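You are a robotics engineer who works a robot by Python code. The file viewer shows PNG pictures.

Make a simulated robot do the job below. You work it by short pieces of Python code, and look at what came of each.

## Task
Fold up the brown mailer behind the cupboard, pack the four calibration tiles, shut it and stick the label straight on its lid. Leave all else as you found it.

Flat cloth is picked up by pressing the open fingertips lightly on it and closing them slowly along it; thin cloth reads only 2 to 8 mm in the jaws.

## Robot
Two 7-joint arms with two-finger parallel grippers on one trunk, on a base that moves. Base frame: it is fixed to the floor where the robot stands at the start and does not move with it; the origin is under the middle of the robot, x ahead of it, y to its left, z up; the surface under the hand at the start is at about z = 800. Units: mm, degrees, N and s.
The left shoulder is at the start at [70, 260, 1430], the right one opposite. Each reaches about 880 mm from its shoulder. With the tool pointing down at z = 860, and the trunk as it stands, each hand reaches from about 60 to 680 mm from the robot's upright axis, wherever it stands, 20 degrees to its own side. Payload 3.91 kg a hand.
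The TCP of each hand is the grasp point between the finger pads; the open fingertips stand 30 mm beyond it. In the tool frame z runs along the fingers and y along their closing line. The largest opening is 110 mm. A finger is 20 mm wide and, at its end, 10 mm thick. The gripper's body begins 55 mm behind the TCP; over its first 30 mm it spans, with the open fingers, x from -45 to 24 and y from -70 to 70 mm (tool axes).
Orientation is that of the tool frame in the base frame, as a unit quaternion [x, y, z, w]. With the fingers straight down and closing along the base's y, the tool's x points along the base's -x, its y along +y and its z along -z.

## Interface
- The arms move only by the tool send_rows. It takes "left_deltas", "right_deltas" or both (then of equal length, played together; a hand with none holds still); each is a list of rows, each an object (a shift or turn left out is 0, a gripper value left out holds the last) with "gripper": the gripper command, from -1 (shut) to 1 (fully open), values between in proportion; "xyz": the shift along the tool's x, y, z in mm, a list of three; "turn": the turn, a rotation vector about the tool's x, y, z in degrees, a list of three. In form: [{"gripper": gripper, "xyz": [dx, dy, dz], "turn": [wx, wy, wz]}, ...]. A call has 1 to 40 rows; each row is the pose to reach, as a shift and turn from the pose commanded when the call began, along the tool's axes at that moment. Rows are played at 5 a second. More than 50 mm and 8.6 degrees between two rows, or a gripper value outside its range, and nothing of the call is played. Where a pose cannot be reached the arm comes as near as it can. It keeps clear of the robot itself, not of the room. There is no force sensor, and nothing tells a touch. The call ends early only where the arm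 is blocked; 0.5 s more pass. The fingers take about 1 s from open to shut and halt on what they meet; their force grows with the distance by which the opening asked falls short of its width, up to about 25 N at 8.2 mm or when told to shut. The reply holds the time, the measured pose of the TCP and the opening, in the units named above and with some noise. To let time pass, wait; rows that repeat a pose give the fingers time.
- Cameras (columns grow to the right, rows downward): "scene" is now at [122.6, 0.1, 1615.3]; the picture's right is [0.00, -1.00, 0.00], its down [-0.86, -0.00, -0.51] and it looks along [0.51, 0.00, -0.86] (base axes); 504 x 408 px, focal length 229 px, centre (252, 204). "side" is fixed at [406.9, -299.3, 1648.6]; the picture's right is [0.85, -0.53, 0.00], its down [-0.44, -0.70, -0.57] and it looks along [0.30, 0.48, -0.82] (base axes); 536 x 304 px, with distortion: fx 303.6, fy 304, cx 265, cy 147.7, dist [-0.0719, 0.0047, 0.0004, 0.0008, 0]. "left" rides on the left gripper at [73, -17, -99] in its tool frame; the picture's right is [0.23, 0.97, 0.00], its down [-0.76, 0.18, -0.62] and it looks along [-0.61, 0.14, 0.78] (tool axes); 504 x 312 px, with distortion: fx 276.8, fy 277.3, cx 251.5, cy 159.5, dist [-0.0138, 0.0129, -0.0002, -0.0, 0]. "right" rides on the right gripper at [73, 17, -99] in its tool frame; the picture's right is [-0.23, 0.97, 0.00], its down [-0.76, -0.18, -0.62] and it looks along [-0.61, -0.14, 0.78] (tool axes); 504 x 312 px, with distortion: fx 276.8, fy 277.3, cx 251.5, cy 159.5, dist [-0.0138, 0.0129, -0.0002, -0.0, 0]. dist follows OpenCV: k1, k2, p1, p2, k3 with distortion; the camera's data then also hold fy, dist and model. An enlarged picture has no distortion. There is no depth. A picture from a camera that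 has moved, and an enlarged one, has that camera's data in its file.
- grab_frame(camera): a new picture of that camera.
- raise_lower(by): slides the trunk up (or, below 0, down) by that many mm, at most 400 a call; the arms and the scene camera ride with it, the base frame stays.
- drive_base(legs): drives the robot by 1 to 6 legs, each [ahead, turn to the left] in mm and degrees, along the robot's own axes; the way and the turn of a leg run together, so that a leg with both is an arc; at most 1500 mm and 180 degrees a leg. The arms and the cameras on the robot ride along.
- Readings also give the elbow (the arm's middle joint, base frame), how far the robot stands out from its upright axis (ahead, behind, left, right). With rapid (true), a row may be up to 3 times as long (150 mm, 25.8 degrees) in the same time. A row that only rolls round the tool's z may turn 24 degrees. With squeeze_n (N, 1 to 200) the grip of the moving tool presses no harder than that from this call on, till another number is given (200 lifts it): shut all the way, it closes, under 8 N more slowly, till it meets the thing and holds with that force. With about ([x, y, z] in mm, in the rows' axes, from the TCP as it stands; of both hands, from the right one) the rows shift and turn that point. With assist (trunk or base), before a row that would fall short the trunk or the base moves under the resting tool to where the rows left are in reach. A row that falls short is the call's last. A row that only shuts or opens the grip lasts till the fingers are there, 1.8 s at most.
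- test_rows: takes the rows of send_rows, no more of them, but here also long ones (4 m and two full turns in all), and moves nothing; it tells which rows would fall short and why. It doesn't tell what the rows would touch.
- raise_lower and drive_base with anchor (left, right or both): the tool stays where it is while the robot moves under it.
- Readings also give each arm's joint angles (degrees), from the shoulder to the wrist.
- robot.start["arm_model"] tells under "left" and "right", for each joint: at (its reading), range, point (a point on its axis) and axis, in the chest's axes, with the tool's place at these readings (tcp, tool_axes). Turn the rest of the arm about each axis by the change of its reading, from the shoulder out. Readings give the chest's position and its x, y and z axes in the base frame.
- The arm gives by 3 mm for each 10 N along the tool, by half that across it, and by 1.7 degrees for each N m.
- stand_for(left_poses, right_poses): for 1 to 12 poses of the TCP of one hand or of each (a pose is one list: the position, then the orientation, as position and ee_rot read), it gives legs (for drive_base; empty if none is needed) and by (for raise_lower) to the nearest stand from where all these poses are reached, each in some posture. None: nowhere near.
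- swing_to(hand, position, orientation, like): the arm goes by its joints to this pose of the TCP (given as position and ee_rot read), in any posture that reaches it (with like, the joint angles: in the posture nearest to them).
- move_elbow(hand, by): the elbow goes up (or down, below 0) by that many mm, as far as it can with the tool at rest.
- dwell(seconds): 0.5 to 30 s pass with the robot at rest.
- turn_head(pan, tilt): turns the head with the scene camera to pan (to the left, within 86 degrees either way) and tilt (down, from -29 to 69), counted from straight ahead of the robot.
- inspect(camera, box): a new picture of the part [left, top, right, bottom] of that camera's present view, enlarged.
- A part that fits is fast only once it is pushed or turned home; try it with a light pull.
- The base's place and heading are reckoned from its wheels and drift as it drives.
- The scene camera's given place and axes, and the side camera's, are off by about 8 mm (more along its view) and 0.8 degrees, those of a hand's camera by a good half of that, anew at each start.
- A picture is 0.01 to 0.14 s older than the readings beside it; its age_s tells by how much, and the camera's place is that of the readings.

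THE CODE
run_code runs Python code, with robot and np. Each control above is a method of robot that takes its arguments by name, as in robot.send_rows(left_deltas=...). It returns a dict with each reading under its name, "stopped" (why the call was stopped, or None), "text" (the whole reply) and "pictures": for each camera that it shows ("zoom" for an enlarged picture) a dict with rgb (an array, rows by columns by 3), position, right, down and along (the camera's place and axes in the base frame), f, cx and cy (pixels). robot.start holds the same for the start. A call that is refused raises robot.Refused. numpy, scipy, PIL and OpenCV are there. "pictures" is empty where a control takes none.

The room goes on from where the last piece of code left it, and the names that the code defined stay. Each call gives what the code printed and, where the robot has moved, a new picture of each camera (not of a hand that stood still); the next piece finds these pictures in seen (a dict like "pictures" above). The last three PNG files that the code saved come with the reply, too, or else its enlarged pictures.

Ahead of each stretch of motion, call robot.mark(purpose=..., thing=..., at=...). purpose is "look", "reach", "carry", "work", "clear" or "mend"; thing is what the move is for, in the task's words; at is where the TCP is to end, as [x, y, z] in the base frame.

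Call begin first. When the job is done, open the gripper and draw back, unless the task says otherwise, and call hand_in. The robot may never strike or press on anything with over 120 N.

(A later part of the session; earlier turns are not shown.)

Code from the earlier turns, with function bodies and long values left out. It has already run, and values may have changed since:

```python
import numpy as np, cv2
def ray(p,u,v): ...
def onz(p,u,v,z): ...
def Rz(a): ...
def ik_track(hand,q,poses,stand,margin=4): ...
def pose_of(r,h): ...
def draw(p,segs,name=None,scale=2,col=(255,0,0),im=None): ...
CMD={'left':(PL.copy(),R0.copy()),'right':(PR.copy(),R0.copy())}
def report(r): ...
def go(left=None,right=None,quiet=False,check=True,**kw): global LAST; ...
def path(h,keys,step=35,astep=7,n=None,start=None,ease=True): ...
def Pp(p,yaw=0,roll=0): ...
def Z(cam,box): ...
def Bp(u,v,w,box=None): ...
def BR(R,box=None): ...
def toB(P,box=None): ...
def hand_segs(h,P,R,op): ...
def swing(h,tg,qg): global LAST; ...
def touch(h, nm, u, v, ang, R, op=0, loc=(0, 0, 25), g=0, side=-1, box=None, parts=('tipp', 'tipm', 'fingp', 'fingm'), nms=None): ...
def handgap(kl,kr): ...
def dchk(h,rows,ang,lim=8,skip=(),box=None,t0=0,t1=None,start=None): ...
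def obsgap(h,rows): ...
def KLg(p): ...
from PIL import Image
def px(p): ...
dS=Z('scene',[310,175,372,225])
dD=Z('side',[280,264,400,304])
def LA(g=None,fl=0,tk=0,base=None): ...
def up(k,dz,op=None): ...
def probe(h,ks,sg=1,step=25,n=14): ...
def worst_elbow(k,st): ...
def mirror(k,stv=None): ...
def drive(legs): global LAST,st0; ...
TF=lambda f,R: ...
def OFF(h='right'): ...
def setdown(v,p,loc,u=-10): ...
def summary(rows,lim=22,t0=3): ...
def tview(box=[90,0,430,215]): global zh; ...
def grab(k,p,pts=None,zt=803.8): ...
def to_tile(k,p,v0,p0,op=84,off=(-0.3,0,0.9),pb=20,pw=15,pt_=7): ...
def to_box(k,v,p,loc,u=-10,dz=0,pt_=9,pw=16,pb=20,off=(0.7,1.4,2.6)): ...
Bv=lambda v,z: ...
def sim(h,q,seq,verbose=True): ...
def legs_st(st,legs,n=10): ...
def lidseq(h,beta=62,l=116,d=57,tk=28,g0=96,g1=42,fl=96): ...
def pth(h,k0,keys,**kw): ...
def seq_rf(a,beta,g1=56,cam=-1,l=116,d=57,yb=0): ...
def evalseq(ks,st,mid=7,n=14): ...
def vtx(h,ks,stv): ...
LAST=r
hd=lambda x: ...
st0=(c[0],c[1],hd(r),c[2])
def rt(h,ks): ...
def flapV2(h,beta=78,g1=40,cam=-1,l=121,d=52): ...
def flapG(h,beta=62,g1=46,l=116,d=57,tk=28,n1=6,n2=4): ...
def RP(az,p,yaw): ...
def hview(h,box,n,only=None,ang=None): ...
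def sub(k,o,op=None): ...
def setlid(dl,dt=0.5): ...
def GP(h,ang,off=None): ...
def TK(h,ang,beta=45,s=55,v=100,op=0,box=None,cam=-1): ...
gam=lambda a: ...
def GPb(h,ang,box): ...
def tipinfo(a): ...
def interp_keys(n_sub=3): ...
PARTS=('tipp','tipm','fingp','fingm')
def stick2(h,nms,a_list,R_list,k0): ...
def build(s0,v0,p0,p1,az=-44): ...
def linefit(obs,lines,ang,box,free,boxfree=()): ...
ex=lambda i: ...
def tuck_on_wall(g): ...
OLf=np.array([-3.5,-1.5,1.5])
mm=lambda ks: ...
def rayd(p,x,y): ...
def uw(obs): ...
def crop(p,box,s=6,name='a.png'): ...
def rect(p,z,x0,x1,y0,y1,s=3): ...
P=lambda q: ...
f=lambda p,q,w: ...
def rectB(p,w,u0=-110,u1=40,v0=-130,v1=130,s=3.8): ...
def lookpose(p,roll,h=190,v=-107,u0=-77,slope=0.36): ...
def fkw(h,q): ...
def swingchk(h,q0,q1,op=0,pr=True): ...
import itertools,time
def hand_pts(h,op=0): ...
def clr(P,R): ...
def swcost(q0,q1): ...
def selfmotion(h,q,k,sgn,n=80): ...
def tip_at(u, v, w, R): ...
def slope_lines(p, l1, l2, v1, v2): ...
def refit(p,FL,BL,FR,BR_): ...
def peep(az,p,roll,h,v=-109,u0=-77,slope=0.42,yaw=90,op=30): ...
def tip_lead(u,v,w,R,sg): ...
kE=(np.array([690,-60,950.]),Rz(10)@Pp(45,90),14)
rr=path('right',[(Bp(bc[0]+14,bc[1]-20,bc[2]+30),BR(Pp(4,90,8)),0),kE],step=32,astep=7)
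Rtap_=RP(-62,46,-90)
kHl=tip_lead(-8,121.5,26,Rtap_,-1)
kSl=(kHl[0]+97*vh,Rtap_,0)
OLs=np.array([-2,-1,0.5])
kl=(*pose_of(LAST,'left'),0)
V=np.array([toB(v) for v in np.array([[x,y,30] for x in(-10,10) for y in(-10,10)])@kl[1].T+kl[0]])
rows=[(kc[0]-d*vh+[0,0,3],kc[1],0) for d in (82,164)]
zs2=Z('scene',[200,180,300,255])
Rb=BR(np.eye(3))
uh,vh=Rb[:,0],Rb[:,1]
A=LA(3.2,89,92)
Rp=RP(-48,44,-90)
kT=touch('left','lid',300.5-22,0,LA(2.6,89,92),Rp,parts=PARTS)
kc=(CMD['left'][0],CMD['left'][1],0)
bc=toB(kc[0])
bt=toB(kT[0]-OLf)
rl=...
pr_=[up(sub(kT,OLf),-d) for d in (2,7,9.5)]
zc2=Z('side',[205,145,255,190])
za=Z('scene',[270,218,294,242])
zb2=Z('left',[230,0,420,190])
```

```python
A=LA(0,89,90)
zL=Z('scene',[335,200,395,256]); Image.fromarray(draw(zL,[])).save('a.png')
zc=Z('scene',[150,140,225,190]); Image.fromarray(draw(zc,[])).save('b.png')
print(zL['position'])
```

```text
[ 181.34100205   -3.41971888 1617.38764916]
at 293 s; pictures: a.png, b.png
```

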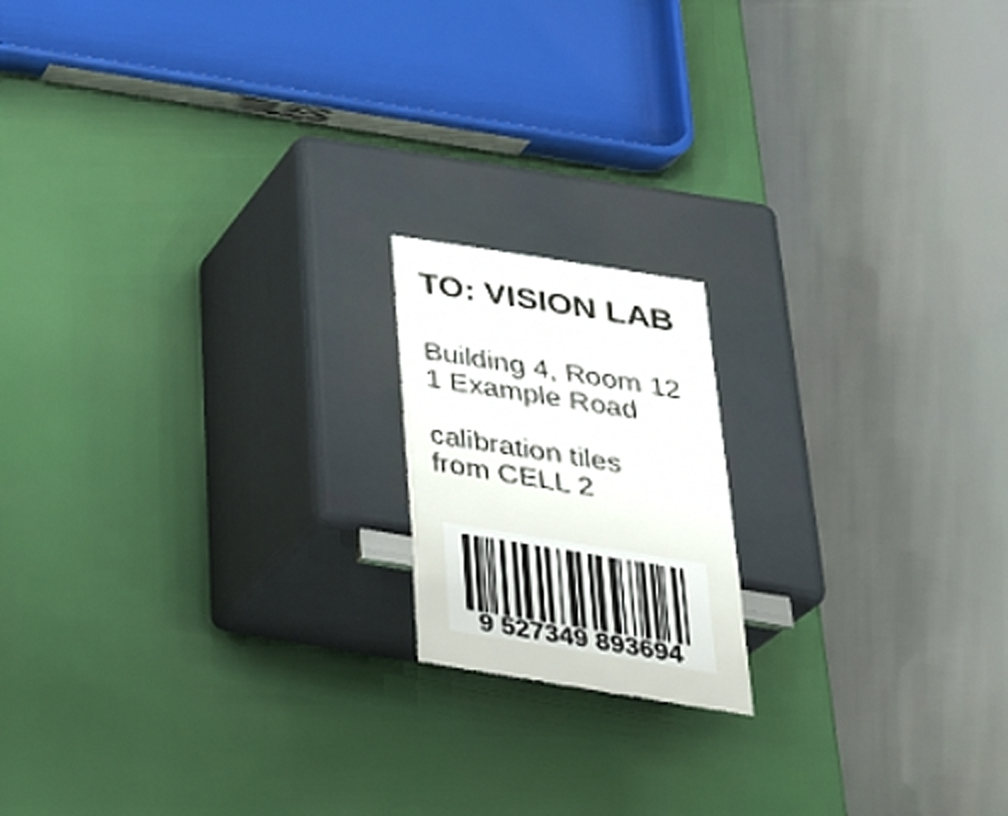

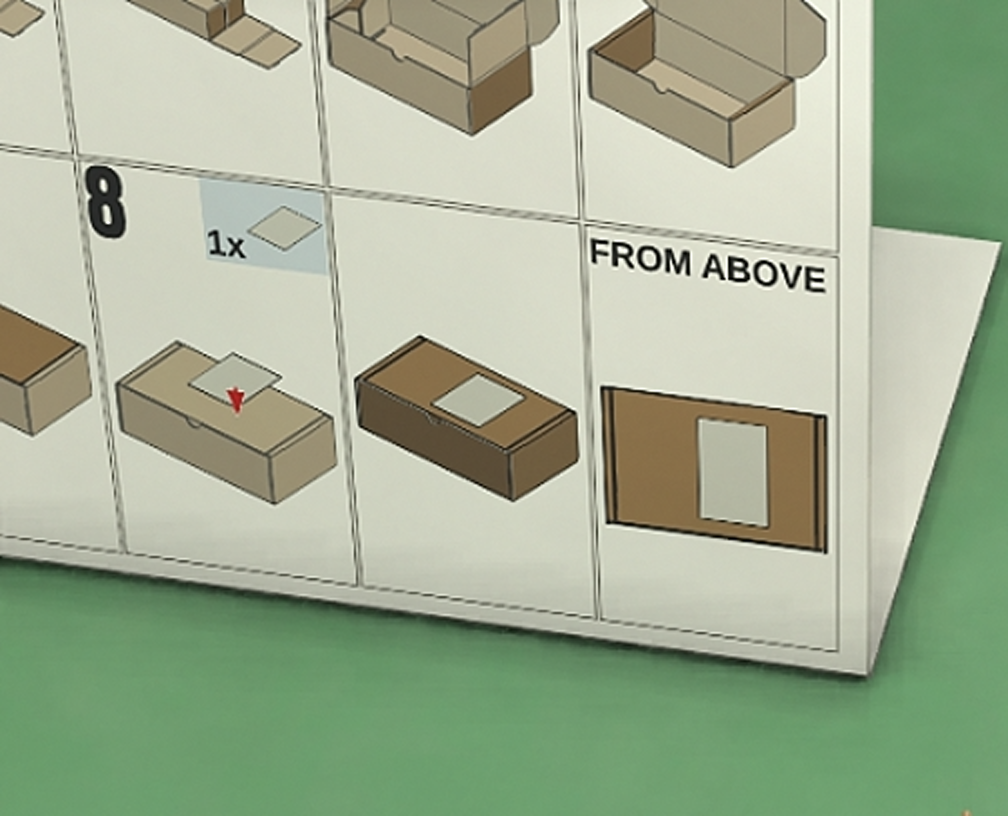

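```python
LC=[(391,235),(704,280),(754,715),(418,661)]
for z_ in (871,874,878):
    C=np.array([onz(zL,*px(q),z_) for q in LC]); print(z_,C[:,:2].round(1).tolist(),[round(float(np.linalg.norm(C[i]-C[(i+1)%4])),1) for i in range(4)])
print('lip',[onz(zL,*px(q),872).round(1) for q in [(360,529),(360,555),(791,597),(793,622)]])
H=cv2.getPerspectiveTransform(np.float32([(602,387),(826,414),(827,552),(607,522)]),np.float32([(78,121.5),(78,-121.5),(-78,-121.5),(-78,121.5)]))
L_=cv2.perspectiveTransform(np.float32([[(697,418),(767,426),(769,528),(699,519)]]),H)[0]; print(L_.round(1),L_.mean(0).round(1))
for nm in ('dS','dD'): print(nm,globals()[nm]['position'])
Image.fromarray(draw(dS,[])).save('a.png'); Image.fromarray(draw(dD,[])).save('b.png')
```

```text
871 [[632.3, -313.9], [634.1, -390.4], [519.2, -391.8], [518.1, -315.4]] [76.6, 114.8, 76.5, 114.2]
874 [[630.5, -312.6], [632.2, -388.8], [517.9, -390.3], [516.7, -314.1]] [76.2, 114.4, 76.2, 113.8]
878 [[628.1, -310.9], [629.8, -386.8], [516.1, -388.2], [514.9, -312.4]] [75.8, 113.8, 75.8, 113.2]
lip [array([ 549. , -302.8,  872. ]), array([ 542.2, -302.5,  872. ]), array([ 550.6, -402.7,  872. ]), array([ 544.2, -402.6,  872. ])]
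[[ 55.9  17.4]
 [ 56.6 -58.4]
 [-59.4 -58.9]
 [-59.9  17.9]] [ -1.7 -20.5]
dS [ 121.18311193    1.71766895 1618.09443385]
dD [ 411.24150488 -299.86523154 1645.10287697]
at 293 s; pictures: a.png, b.png
```

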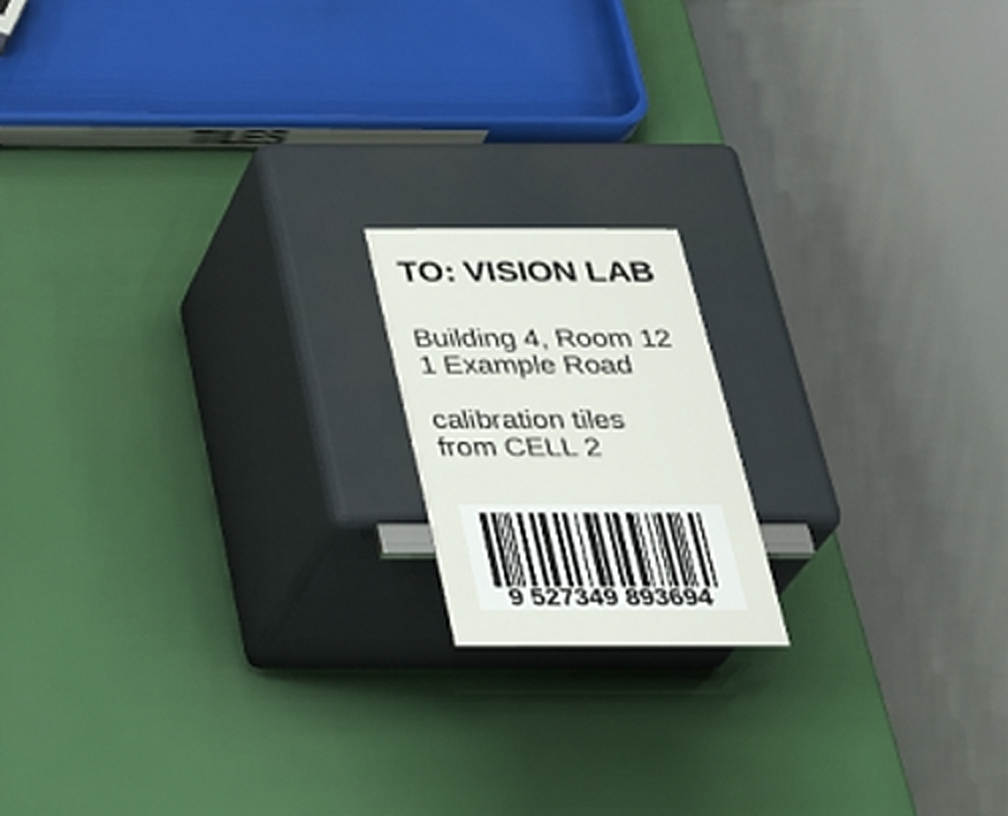

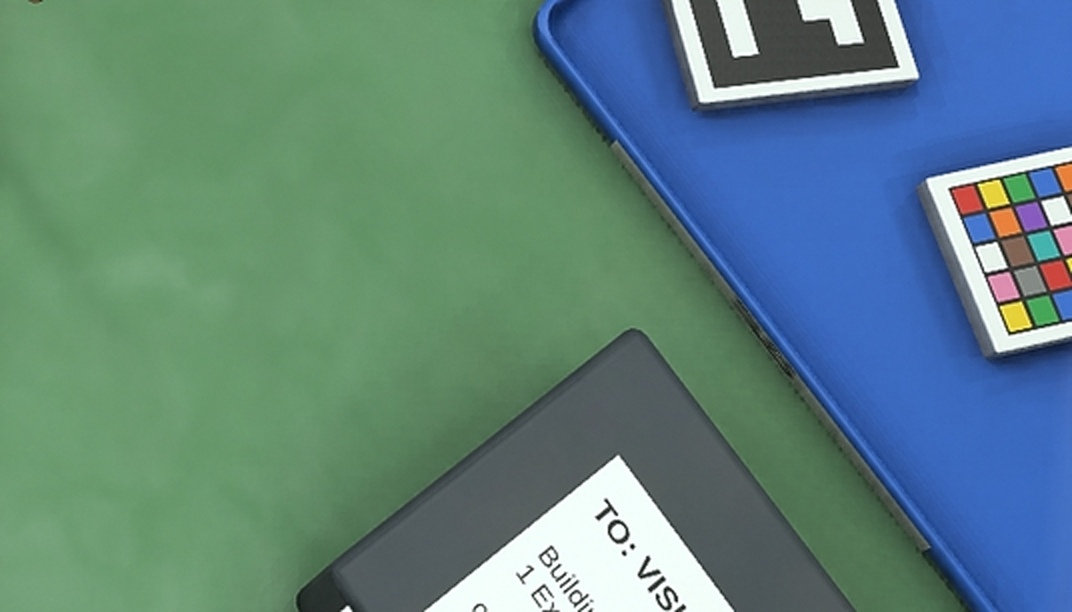

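```python
Rl=Rz(0.7)@Pp(88,90); kG=(np.array([507,-351.5,874.]),Rl,30); kPre=(np.array([462,-352,876.]),Rl,30)
qn=np.array(LAST['right_joint angles']); kE=(CMD['right'][0],CMD['right'][1],14)
rr=path('right',[(np.array([545,-205,940.]),Rz(4)@Pp(68,90),22),(np.array([458,-325,890.]),Rz(1)@Pp(86,90),30),kPre],step=40,astep=7)
print(len(rr),obsgap('right',rr)); dchk('right',rr,A,lim=40)
SM=selfmotion('right',qn,kE,1)
for i in (32,35,38,41,44):
    if i>=len(SM): break
    o=ik_track('right',SM[i][0],[k[:2] for k in rr+[kG]],st0)
    print(i,SM[i][0].round(0),SM[i][1].round(0),'->',o[-1][0].round(0),'elbow y',[round(x[1][1]) for x in o[1::2]])
```

```text
12 {'disp': (42, 'tipp'), 'tray': (140, 'tipp'), 'card': (312, 'sidebox'), 'label': (25, 'tipp')}
right closest (mm,row,lag): {'tipp/disp': (35.0, 9.0, 0.18), 'house/table': (35.0, 12.0, 0)}
32 [ 20.  10. -40.  84.  17. -58. -65.] [ 327. -289. 1086.] -> [-11.  28. -47.  69.  63.  14. -41.] elbow y [-336, -382, -424, -453, -455, -443]
35 [ 17.   5. -32.  84.  20. -56. -76.] [ 307. -262. 1077.] -> [-16.  24. -32.  72.  50.  21. -50.] elbow y [-306, -354, -398, -431, -435, -426]
38 [ 14.  -1. -25.  84.  22. -54. -87.] [ 290. -232. 1073.] -> [-20.  19. -18.  75.  36.  26. -59.] elbow y [-270, -315, -361, -396, -404, -401]
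41 [ 13.  -7. -17.  84.  24. -52. -98.] [ 274. -199. 1073.] -> [-22.  13.  -5.  77.  21.  29. -68.] elbow y [-230, -271, -316, -352, -367, -372]
44 [  12.  -13.   -9.   84.   25.  -49. -108.] [ 263. -164. 1079.] -> [-22.   7.   7.  78.   6.  30. -77.] elbow y [-188, -224, -267, -305, -327, -341]
at 293 s; pictures: none, as the robot has not moved
```

```python
qD=SM[40][0]
for Pq in ((440,-350,890),(455,-352,882)):
    kq=(np.array(Pq,float),Rl,14)
    qP=ik_track('right',[-28,1,17,86,-6,27,-84],[kq[:2]]*2,st0)[-1]; print(qP[0].round(0),qP[1].round(0))
    P_=swingchk('right',qD,qP[0],op=14,pr=Pq[0]==440)
    print(sum(np.linalg.norm(P_[i+1][0]-P_[i][0]) for i in range(20)))
```

```text
[-31.   1.  17.  86.  -6.  32. -84.] [  11. -312. 1091.]
    [690. -60. 950.] z [ 0.7   0.12 -0.71] elb [ 279. -210. 1073.] [] 120
    [681. -86. 929.] z [ 0.75  0.11 -0.65] elb [ 253. -220. 1064.] [] 97
    [ 668. -114.  910.] z [ 0.8  0.1 -0.6] elb [ 227. -230. 1058.] [] 82
    [ 652. -143.  895.] z [ 0.84  0.08 -0.54] elb [ 200. -240. 1054.] [] 76
    [ 631. -173.  882.] z [ 0.88  0.06 -0.47] elb [ 172. -251. 1053.] ['cam/disp 11'] 82
    [ 607. -203.  873.] z [ 0.91  0.05 -0.41] elb [ 145. -261. 1053.] ['cam/disp 27'] 104
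    [ 579. -234.  868.] z [ 0.94  0.03 -0.34] elb [ 117. -272. 1056.] [] 135
    [ 548. -264.  867.] z [ 0.96  0.02 -0.26] elb [  90. -282. 1062.] ['tipp/disp 12', 'fingp/disp 11'] 172
    [ 515. -294.  870.] z [ 0.98  0.01 -0.19] elb [  63. -292. 1069.] ['tipp/disp 5', 'tipm/disp 1'] 213
    [ 478. -322.  878.] z [ 0.99  0.01 -0.11] elb [  36. -302. 1079.] [] 257
    [ 440. -350.  890.] z [ 1.    0.01 -0.03] elb [  11. -312. 1091.] [] 302
obs {'disp': (-1, 'tipp'), 'tray': (71, 'tipp'), 'card': (291, 'sidebox'), 'label': (-1, 'tipm')}
411.4061868314565
[-28.   1.  17.  83.  -6.  32. -85.] [  27. -314. 1084.]
obs {'disp': (-9, 'tipp'), 'tray': (65, 'tipp'), 'card': (291, 'sidebox'), 'label': (-4, 'tipm')}
404.4182752813723
at 293 s; pictures: none, as the robot has not moved
```

```python
robot.mark(purpose='reach',thing="the label",at=[float(x) for x in kPre[0]])
LAST=robot.move_elbow(hand='right',by=-245); report(LAST); print(LAST['text'][:300])
qn=np.array(LAST['right_joint angles'])
rr=path('right',[(np.array([545,-205,940.]),Rz(4)@Pp(68,90),22),(np.array([455,-322,890.]),Rz(1)@Pp(86,90),30),kPre],step=40,astep=7)
o=ik_track('right',qn,[k[:2] for k in rr+[kG]],st0)
for i in (3,6,8,11,12): print(i,o[i][0].round(0),o[i][1].round(0),probe('right',(rr+[kG])[:i+1],-1,step=20,n=8))
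```

```text
left at [502.6  66.1 900.8] off cmd [-3.8 -0.   1.7] rot off [-0.2 -0.7 -0.3] open 0.2 q [  50.   23. -111.   95.    4.  -38.  -20.] elbow [ 326.  408. 1194.]
right at [690.8 -62.  952.2] off cmd [ 0.8 -2.   2.2] rot off [-0.1  0.2  0.2] open 13.5 q [ 18.   7. -35.  85.  18. -58. -72.] elbow [ 318. -274. 1080.]
t 295.3 stopped None chest [58.7, -26.7, 1430.5]
t: 295.3
left_position: [502.6, 66.1, 900.8]
left_ee_rot: [0.832, 0.404, 0.168, 0.341]
left_opening: 0.2
left_joint angles: [50.5, 22.7, -110.7, 94.6, 3.5, -37.9, -20.1]
left_elbow: [325.6, 408.0, 1193.9]
right_position: [690.8, -62.0, 952.2]
right_ee_rot: [0.709, -0.593, 0.245, -0.292]
right_openin
3 [  2.  19. -43. 101.  40. -41. -76.] [ 224. -367. 1068.] every row is in reach
6 [-13.  27. -44. 103.  49. -17. -72.] [ 145. -429. 1088.] (6, -113.0, 'joint 5, 7 at its end (1 is ')
8 [-20.  28. -44.  94.  55.   3. -63.] [ 105. -445. 1101.] (7, -120.0, 'joint 5, 7 at its end (1 is ')
11 [-20.  26. -38.  74.  59.  20. -47.] [ 105. -434. 1096.] (8, -139.0, 'joint 5, 7 at its end (1 is ')
12 [-15.  26. -38.  71.  55.  18. -46.] [ 135. -427. 1088.] (8, -144.0, 'joint 5, 7 at its end (1 is ')
at 295 s; pictures: scene, side
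```

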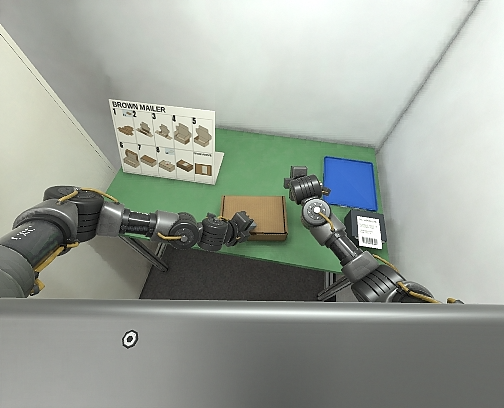

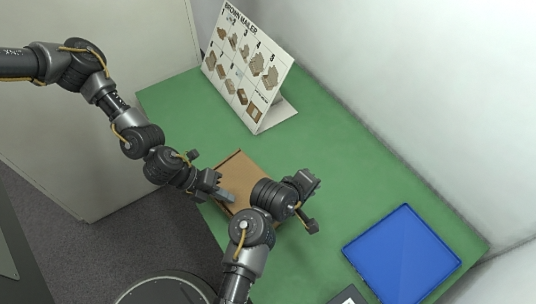

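```python
res=[]
for x_,y_,z_,p_ in itertools.product((400,420,440),(-310,-330,-350),(890,910,930,950),(80,88)):
    kq=(np.array([x_,y_,z_],float),Rz(0.7)@Pp(p_,90),14)
    o=ik_track('right',[-32,-3,22,92,-12,25,-88],[kq[:2]]*2,st0)[-1]
    if o[2]>1: continue
    L,c,ey,_=swcost(qn,o[0]); tot=L+np.linalg.norm(kq[0]-kPre[0])
    if c>28: res.append((round(tot),round(c),round(ey),kq[0],p_,o[0].round(0)))
for r_ in sorted(res,key=lambda r:r[0])[:10]: print(r_)
```

```text
at 295 s; pictures: none, as the robot has not moved
```

```python
res=[]
mids=[None,((610,-120,950),58),((570,-150,950),64),((540,-160,940),70),((500,-170,930),76),((470,-190,920),80),((450,-215,910),84)]
for m in mids:
    if m is None: q0=qn; L0=0; ey0=-274
    else:
        km=(np.array(m[0],float),Rz(5)@Pp(m[1],90),14); rows=path('right',[km]); o=ik_track('right',qn,[k[:2] for k in rows],st0); q0=o[-1][0]; L0=np.linalg.norm(km[0]-kE[0]); ey0=min(x[1][1] for x in o)
    best=[]
    for x_,y_,z_ in itertools.product((420,440,460),(-330,-352),(880,900,930,960)):
        kq=(np.array([x_,y_,z_],float),Rl,14)
        o=ik_track('right',[-30,-1,19,88,-9,28,-85],[kq[:2]]*2,st0)[-1]
        L,c,ey,_=swcost(q0,o[0]); best.append((round(L0+L+np.linalg.norm(kq[0]-kPre[0])),round(c),round(min(ey,ey0)),kq[0],o[0].round(0)))
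    ok=[b for b in best if b[1]>=20]
    print(m,q0.round(0),min(ok,key=lambda b:b[0]) if ok else ('best c',max(best,key=lambda b:b[1])))
```

```text
None [ 18.   7. -35.  85.  18. -58. -72.] (425, 20, -293, array([ 460., -330.,  930.]), array([-31.,  -3.,  18.,  96.,  -8.,  23., -86.]))
((610, -120, 950), 58) [  5.  16. -46.  98.  44. -43. -78.] (428, 29, -341, array([ 460., -330.,  930.]), array([-31.,  -3.,  18.,  96.,  -8.,  23., -86.]))
((570, -150, 950), 64) [ -2.  19. -47. 103.  48. -33. -79.] (441, 33, -372, array([ 460., -330.,  930.]), array([-31.,  -3.,  18.,  96.,  -8.,  23., -86.]))
((540, -160, 940), 70) [ -7.  20. -49. 101.  51. -21. -78.] (453, 33, -381, array([ 460., -330.,  930.]), array([-31.,  -3.,  18.,  96.,  -8.,  23., -86.]))
((500, -170, 930), 76) [-12.  20. -51.  98.  55.  -9. -76.] (479, 33, -388, array([ 460., -330.,  930.]), array([-31.,  -3.,  18.,  96.,  -8.,  23., -86.]))
((470, -190, 920), 80) [-16.  21. -51.  95.  57.   0. -72.] (495, 27, -397, array([ 420., -330.,  880.]), array([-31.,  -2.,  17.,  85.,  -8.,  35., -88.]))
((450, -215, 910), 84) [-18.  22. -49.  91.  58.   9. -67.] (498, 27, -404, array([ 420., -330.,  880.]), array([-31.,  -2.,  17.,  85.,  -8.,  35., -88.]))
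at 295 s; pictures: none, as the robot has not moved
```

```python
for Pq in ((455,-335,945),(450,-335,965)):
    kq=(np.array(Pq,float),Rl,14)
    qP=ik_track('right',[-32,-3,20,98,-10,22,-86],[kq[:2]]*2,st0)[-1]; print(qP[0].round(0),qP[1].round(0),swcost(qn,qP[0])[:3])
    P_=swingchk('right',qn,qP[0],op=14,pr=True)
    rows=path('right',[kPre,kG],start=kq); o=ik_track('right',qP[0],[k[:2] for k in rows],st0); print(o[-1][0].round(0),[round(x[1][1]) for x in o])
```

```text
[-32.  -3.  20. 100. -10.  21. -86.] [  -5. -291. 1097.] (np.float64(372.0044667032851), np.float64(25.165147894028348), np.float64(-290.6250240288396))
    [690. -62. 953.] z [ 0.69  0.12 -0.71] elb [ 315. -274. 1080.] [] 124
    [681. -69. 944.] z [ 0.73  0.18 -0.66] elb [ 285. -275. 1069.] [] 109
    [669. -83. 935.] z [ 0.77  0.21 -0.6 ] elb [ 254. -277. 1061.] [] 98
    [ 656. -102.  928.] z [ 0.81  0.23 -0.53] elb [ 222. -278. 1056.] [] 91
    [ 640. -126.  923.] z [ 0.86  0.23 -0.47] elb [ 189. -280. 1053.] [] 90
    [ 619. -156.  919.] z [ 0.89  0.21 -0.4 ] elb [ 157. -282. 1053.] ['cam/disp 27'] 101
    [ 595. -189.  917.] z [ 0.93  0.18 -0.32] elb [ 123. -284. 1056.] [] 123
    [ 567. -225.  918.] z [ 0.96  0.14 -0.25] elb [  90. -286. 1062.] [] 156
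    [ 533. -262.  923.] z [ 0.98  0.09 -0.18] elb [  58. -287. 1070.] ['tipp/disp 24', 'fingp/disp 27'] 195
    [ 496. -299.  932.] z [ 0.99  0.05 -0.11] elb [  26. -289. 1082.] [] 240
    [ 455. -335.  945.] z [ 1.    0.01 -0.03] elb [  -5. -291. 1097.] [] 289
obs {'disp': (32, 'tipp'), 'tray': (108, 'tipp'), 'card': (293, 'sidebox'), 'label': (22, 'cam')}
[-20.   1.  19.  78. -10.  30. -87.] [-298, -306, -307, -309]
[-34.  -4.  20. 104. -10.  18. -85.] [ -17. -289. 1103.] (np.float64(374.72221158144094), np.float64(29.690333215673277), np.float64(-289.34540263805707))
    [690. -62. 953.] z [ 0.69  0.12 -0.71] elb [ 315. -274. 1080.] [] 124
    [679. -68. 945.] z [ 0.73  0.18 -0.66] elb [ 284. -275. 1069.] [] 111
    [667. -81. 938.] z [ 0.77  0.22 -0.6 ] elb [ 251. -276. 1061.] [] 100
    [ 652. -100.  933.] z [ 0.81  0.23 -0.53] elb [ 218. -278. 1055.] [] 94
    [ 635. -125.  929.] z [ 0.86  0.23 -0.47] elb [ 184. -279. 1052.] [] 94
    [ 614. -155.  927.] z [ 0.89  0.21 -0.39] elb [ 150. -281. 1053.] [] 106
    [ 590. -189.  928.] z [ 0.93  0.18 -0.32] elb [ 116. -283. 1057.] [] 130
    [ 561. -225.  931.] z [ 0.96  0.13 -0.25] elb [  81. -285. 1064.] [] 163
    [ 528. -262.  938.] z [ 0.98  0.09 -0.18] elb [  48. -287. 1074.] [] 203
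    [ 491. -300.  949.] z [ 0.99  0.05 -0.11] elb [  15. -288. 1087.] [] 248
    [ 450. -335.  965.] z [ 1.    0.01 -0.03] elb [ -17. -289. 1103.] [] 297
obs {'disp': (45, 'cam'), 'tray': (117, 'tipp'), 'card': (293, 'sidebox'), 'label': (32, 'cam')}
[-20.   1.  19.  78. -10.  30. -87.] [-295, -302, -306, -307, -309]
at 295 s; pictures: none, as the robot has not moved
```

```python
robot.mark(purpose='reach',thing="the label",at=[float(x) for x in kPre[0]])
r=swing('right',kq[:2],qP[0]); print(r['stopped'])
pr=robot.grab_frame(camera='right')['pictures']['right']; Image.fromarray(draw(pr,[])).save('a.png')
qn=np.array(LAST['right_joint angles'])
kPre=(np.array([466,-352,876.]),Rl,34)
rr=path('right',[kPre],step=25,n=6)
o=ik_track('right',qn,[k[:2] for k in rr+[kG]],st0)
for i in (2,5,6): print(i,o[i][0].round(0),o[i][1].round(0),probe('right',(rr+[kG])[:i+1],-1,step=20,n=8))
print(OFF('right'))
```

```text
left at [502.6  66.1 900.8] off cmd [-3.8 -0.   1.7] rot off [-0.2 -0.8 -0.3] open 0.2 q [  50.   23. -111.   95.    4.  -38.  -20.] elbow [ 326.  408. 1194.]
right at [ 450.2 -334.6  967.4] off cmd [0.2 0.4 2.4] rot off [-0.1 -0.1 -0. ] open 13.5 q [-35.  -3.  19. 105.  -8.  18. -85.] elbow [ -15. -296. 1106.]
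t 298.3 stopped None chest [58.6, -26.6, 1430.6]
[479.0, 284.0, 454.0, 453.0]
None
2 [-31.  -1.  19.  93.  -8.  25. -85.] [   8. -302. 1091.] (7, -128.0, 'joint 5, 7 at its end (1 is ')
5 [-26.   1.  18.  81.  -8.  32. -86.] [  39. -310. 1079.] (8, -140.0, 'joint 5, 7 at its end (1 is ')
6 [-21.   2.  18.  78.  -8.  30. -86.] [  73. -312. 1068.] (8, -144.0, 'joint 5, 7 at its end (1 is ')
[0.2 0.4 2.4]
at 298 s; pictures: scene, right, side, a.png
```

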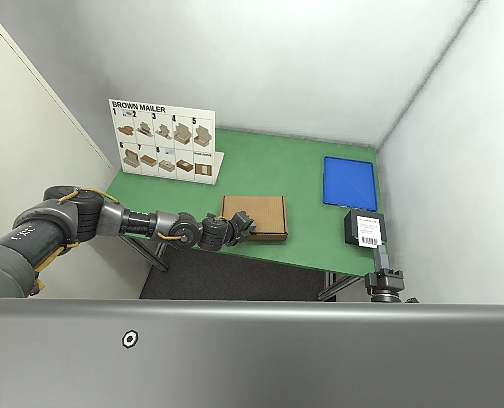

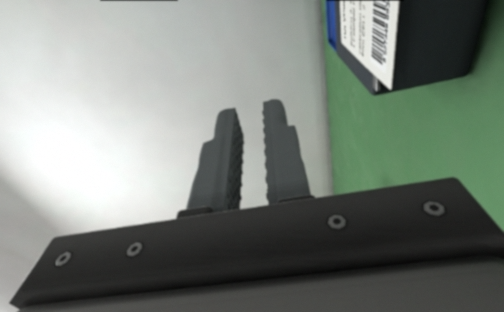

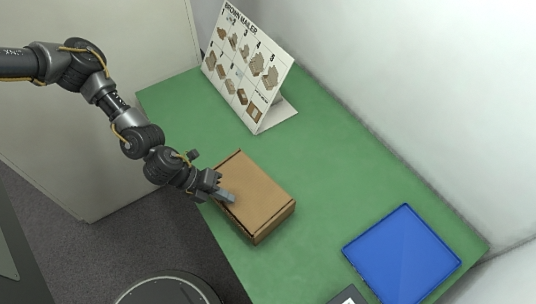

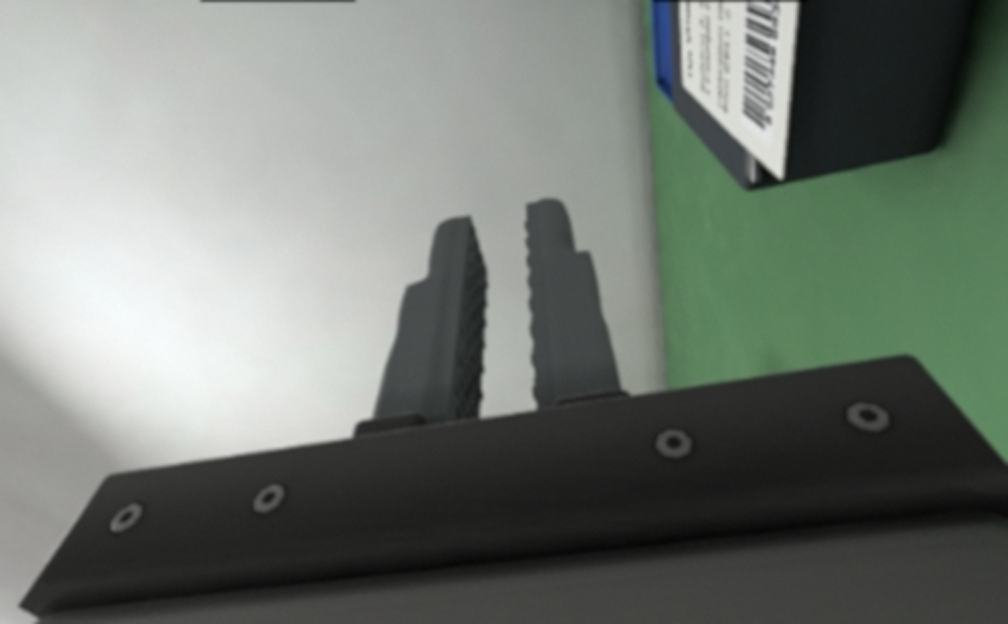

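```python
kc=(CMD['left'][0],CMD['left'][1],0); bc=toB(kc[0])
Rw=RP(-55,40,-90)
rl=path('left',[(Bp(bc[0]+2,bc[1]+4,bc[2]+24),kc[1],0),(Bp(-10,115,150),Rw,0)],n=6)
OR=np.array([0.3,0.4,2.4])
rr=path('right',[sub((np.array([470,-352,875.]),Rl,30),OR)],n=6)
robot.mark(purpose='reach',thing="the label",at=[470.,-352.,875.])
go(left=rl,right=rr)
zr=Z('right',[150,0,370,150]); Image.fromarray(draw(zr,[])).save('a.png')
zL=Z('scene',[335,205,405,270]); Image.fromarray(draw(zL,hand_segs('right',*pose_of(LAST,'right'),LAST['right_opening']),col=(0,255,255))).save('b.png')
zc2=Z('side',[190,135,310,250]); Image.fromarray(draw(zc2,[])).save('c.png')
```

```text
left at [535.6 174.1 950.6] off cmd [-2.7 -0.6 -0.4] rot off [-0.3 -0.6 -0. ] open 0.2 q [  62.   36. -109.   99.  -12.  -23.  -16.] elbow [ 325.  486. 1271.]
right at [ 471.4 -352.6  873.1] off cmd [ 1.7 -0.2  0.5] rot off [-0.1 -0.1 -0. ] open 29.8 q [-25.   1.  18.  80.  -8.  32. -86.] elbow [  44. -312. 1077.]
t 301.0 stopped None chest [59.1, -26.4, 1430.3]
at 301 s; pictures: scene, right, left, side, a.png, b.png, c.png
```

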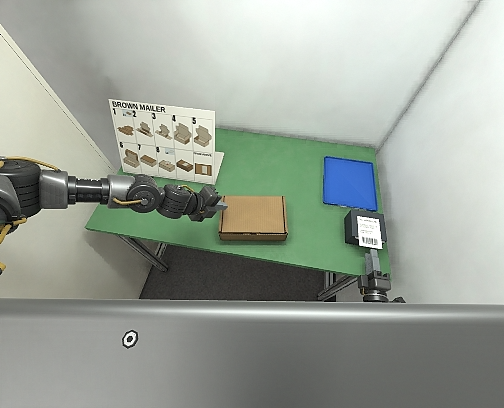

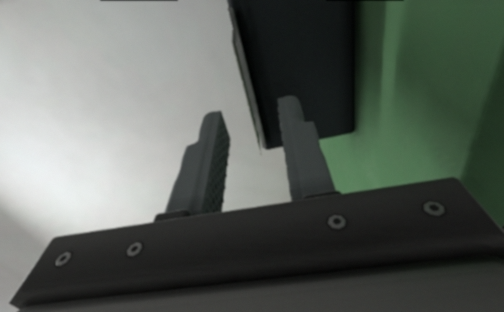

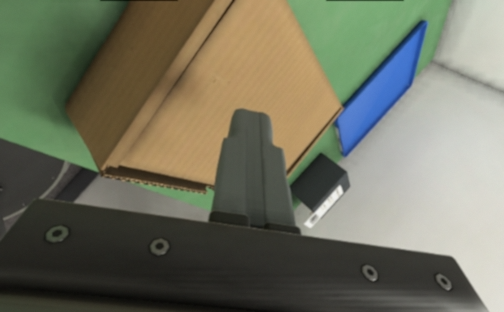

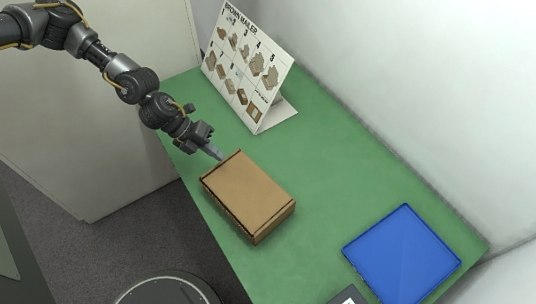

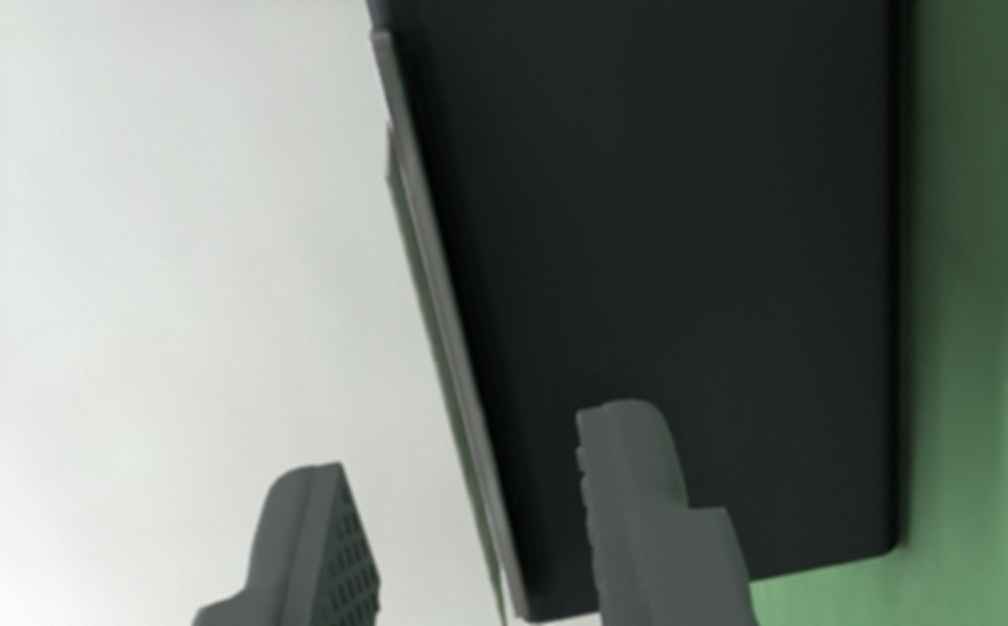

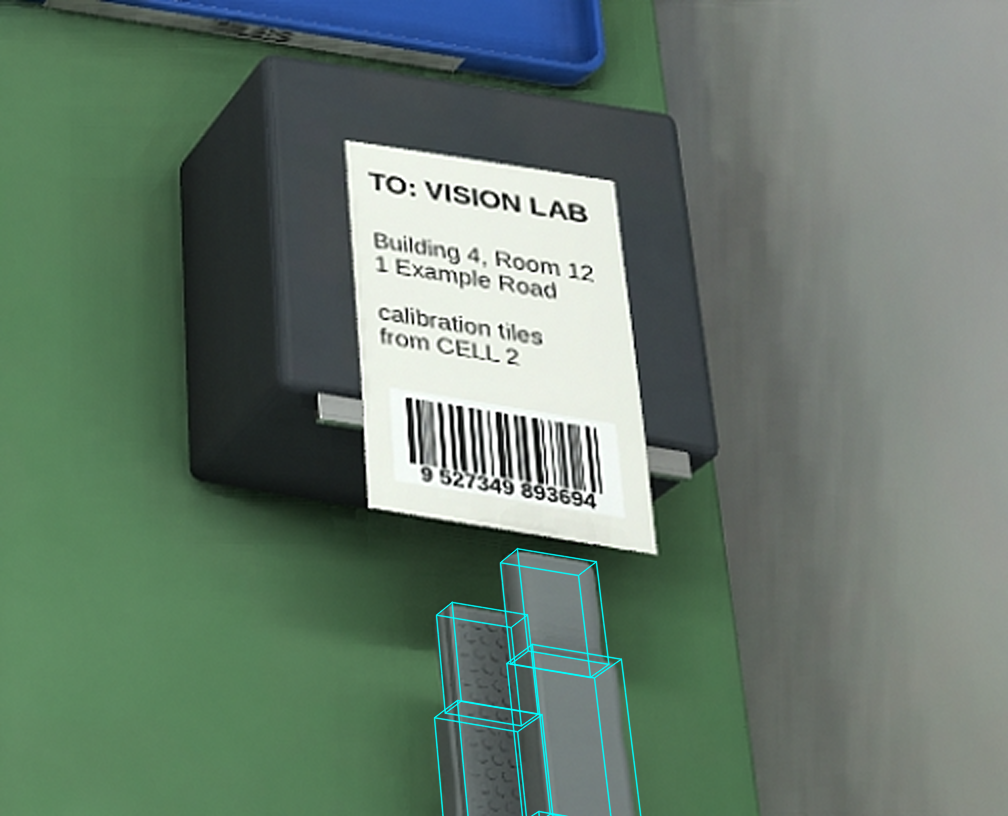

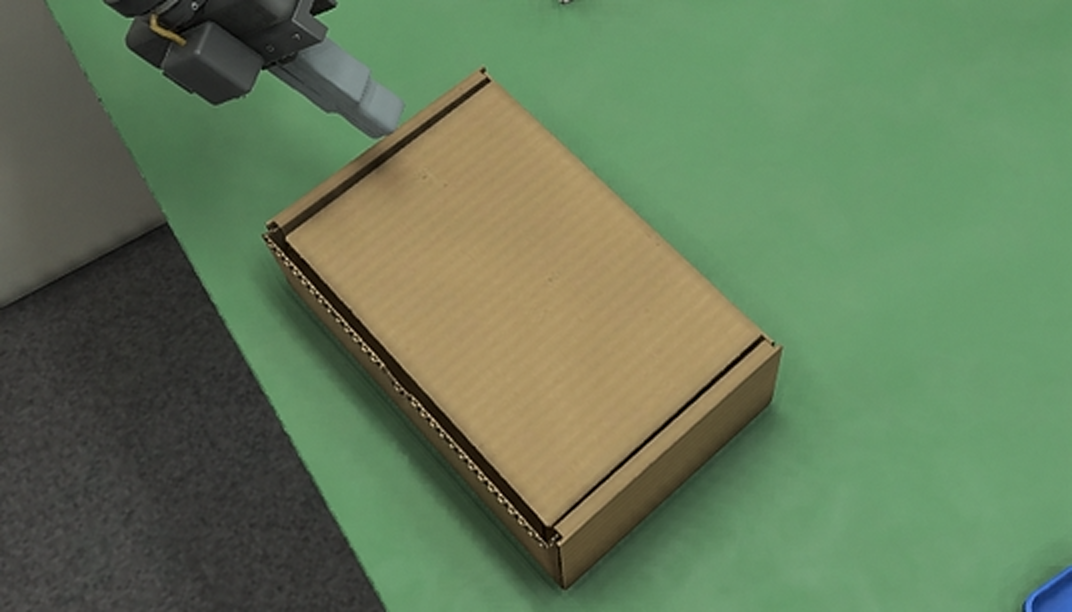

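```python
def tri2(obs):
    M=np.zeros((3,3)); b=np.zeros(3); L=[]
    for p,q in obs:
        o,d=rayd(p,*q); Pm=np.eye(3)-np.outer(d,d); M+=Pm; b+=Pm@o; L.append((o,d))
    X=np.linalg.solve(M,b); return X.round(1),[round(float(np.linalg.norm(np.cross(X-o,d))),1) for o,d in L]
def rayd(p,x,y):
    d=ray(p,*px((x,y))); return np.array(p['position'],float),d/np.linalg.norm(d)
print('label near-left',tri2([(zL,(368,507)),(zr,(388,178))]))
print('lip left',tri2([(zL,(317,417)),(zr,(373,33))]),'lip right',tri2([(zL,(691,472)),(zr,(516,615))]))
# the fingers as the right camera sees them, to take out its mounting error
kr=(*pose_of(LAST,'right'),LAST['right_opening'])
Image.fromarray(draw(zr,hand_segs('right',*kr),col=(0,255,255))).save('a.png')
print('cam',zr['position'], kr[0], kr[1].round(3).T)
```

```text
label near-left (array([ 534.9, -353.2,  862.1]), [32.2, 32.2])
lip left (array([ 562.8, -355.2,  857.3]), [44.1, 44.1]) lip right (array([ 510.6, -358.9,  890.5]), [34.1, 34.1])
cam [ 371.5 -426.8  860.4] [ 471.4 -352.6  873.1] [[ 0.012 -1.     0.002]
 [-0.034 -0.002 -0.999]
 [ 0.999  0.012 -0.034]]
at 301 s; pictures: a.png
```

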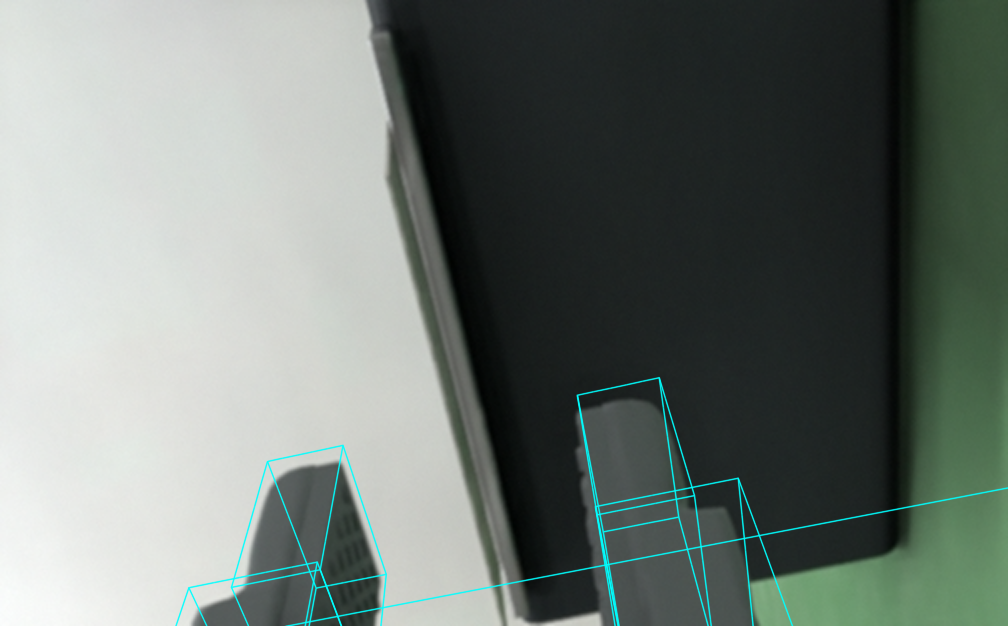

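```python
print('label near-right',tri2([(zL,(657,554)),(zr,(388,178))]))
print('lip right',tri2([(zL,(691,472)),(zr,(373,33))]),'lip left',tri2([(zL,(317,417)),(zr,(516,615))]))
for z_ in (873,875): print([onz(zL,*px(q),z_).round(1) for q in [(344,140),(614,180),(657,554),(368,507)]])
zr2=Z('right',[215,100,305,165]); Image.fromarray(draw(zr2,[])).save('a.png')
```

```text
label near-right (array([ 517. , -388.6,  874.8]), [1.0, 1.0])
lip right (array([ 543.1, -400. ,  874.4]), [1.2, 1.2]) lip left (array([ 541. , -301.7,  874.2]), [0.4, 0.4])
[array([ 631.1, -312.8,  873. ]), array([ 632.5, -389.2,  873. ]), array([ 518.2, -390.6,  873. ]), array([ 517.2, -314.5,  873. ])]
[array([ 629.9, -311.9,  875. ]), array([ 631.3, -388.1,  875. ]), array([ 517.3, -389.6,  875. ]), array([ 516.3, -313.6,  875. ])]
at 301 s; pictures: a.png
```

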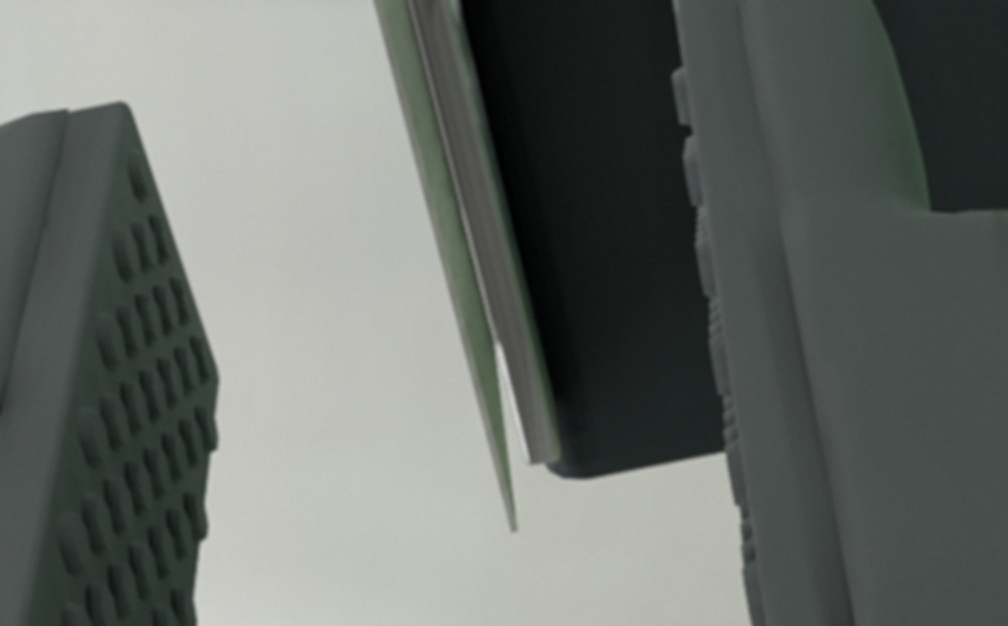

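```python
Rl=Rz(0.7)@Pp(90,90); OR=np.array([1.0,-0.2,0.8])
kG=(np.array([507.5,-351.4,875.3]),Rl,24)
rr=path('right',[sub(kG,OR)],n=3)
robot.mark(purpose='reach',thing="the label",at=[float(x) for x in kG[0]])
go(right=rr)
zr=Z('right',[170,20,350,170]); Image.fromarray(draw(zr,[])).save('a.png')
zL=Z('scene',[335,205,405,270]); Image.fromarray(draw(zL,hand_segs('right',*pose_of(LAST,'right'),LAST['right_opening']),col=(0,255,255))).save('b.png')
```

```text
left at [535.7 174.  950.6] off cmd [-2.6 -0.7 -0.4] rot off [-0.3 -0.6 -0. ] open 0.2 q [  62.   36. -109.   99.  -12.  -23.  -16.] elbow [ 325.  486. 1271.]
right at [ 506.1 -351.2  876.2] off cmd [-0.4  0.   1.7] rot off [ 0.1  0.1 -0. ] open 23.6 q [-21.   2.  17.  77.  -7.  33. -86.] elbow [  74. -314. 1067.]
t 302.0 stopped None chest [59.3, -26.6, 1430.3]
at 302 s; pictures: scene, right, side, a.png, b.png
```

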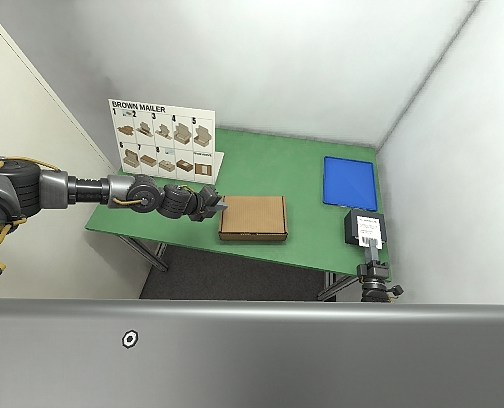

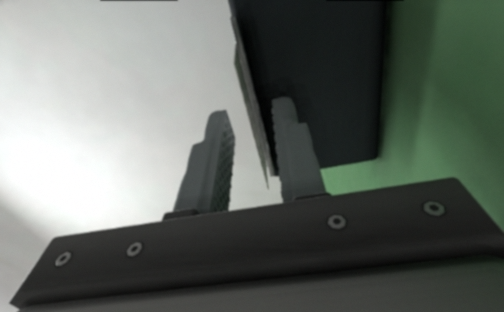

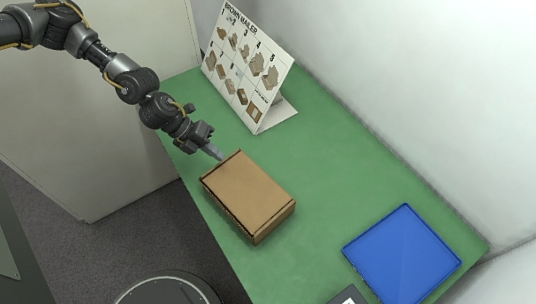

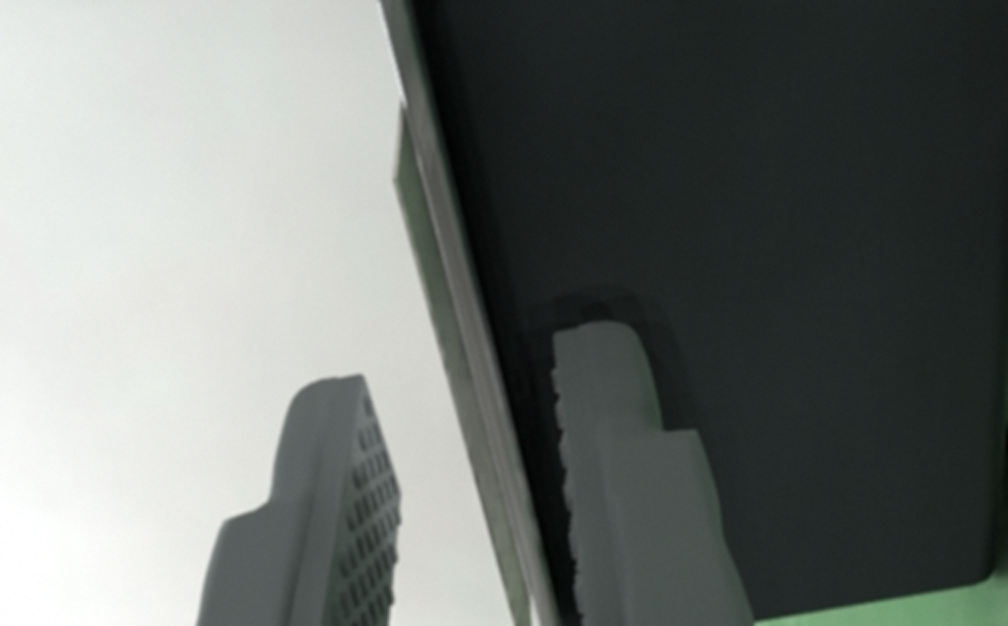

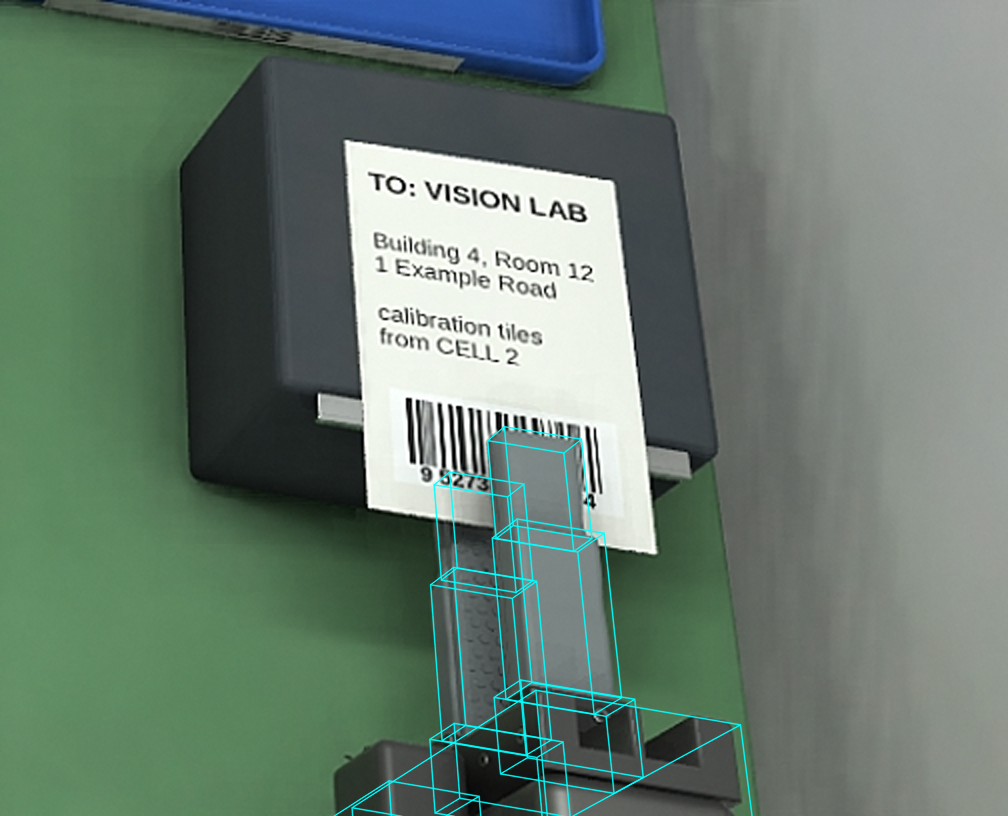

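```python
kc=(CMD['right'][0],CMD['right'][1])
robot.mark(purpose='reach',thing="the label: close on its end",at=[float(x) for x in kG[0]])
go(right=[(kc[0],kc[1],0)])
print(LAST['right_opening'])
robot.mark(purpose='carry',thing="the label: peel it off the dispenser",at=[float(x) for x in kc[0]+[-14,4,32]])
go(right=[(kc[0]+d,kc[1],0) for d in np.array([[-1,0,5],[-6,1,17],[-14,4,32]])])
zr=Z('right',[130,0,370,170]); Image.fromarray(draw(zr,[])).save('a.png')
zL=Z('scene',[335,200,405,265]); Image.fromarray(draw(zL,[])).save('b.png')
```

```text
left at [535.6 174.  950.6] off cmd [-2.7 -0.7 -0.4] rot off [-0.3 -0.6 -0. ] open 0.2 q [  62.   36. -109.   99.  -12.  -23.  -16.] elbow [ 325.  486. 1271.]
right at [ 506.1 -351.2  876.2] off cmd [-0.4  0.   1.7] rot off [ 0.1  0.1 -0.1] open 0.2 q [-21.   2.  17.  77.  -7.  33. -86.] elbow [  74. -314. 1067.]
t 302.8 stopped None chest [59.1, -26.6, 1430.3]
0.2
left at [535.3 174.3 950.6] off cmd [-3.  -0.4 -0.4] rot off [-0.3 -0.6 -0. ] open 0.2 q [  62.   36. -109.   99.  -12.  -23.  -16.] elbow [ 325.  486. 1271.]
right at [ 492.5 -346.1  909.2] off cmd [0.  1.1 2.7] rot off [ 0.1  0.1 -0. ] open 0.2 q [-25.   0.  18.  87.  -8.  27. -85.] elbow [  44. -307. 1076.]
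t 303.8 stopped None chest [58.2, -26.9, 1430.8]
at 304 s; pictures: scene, right, side, a.png, b.png
```

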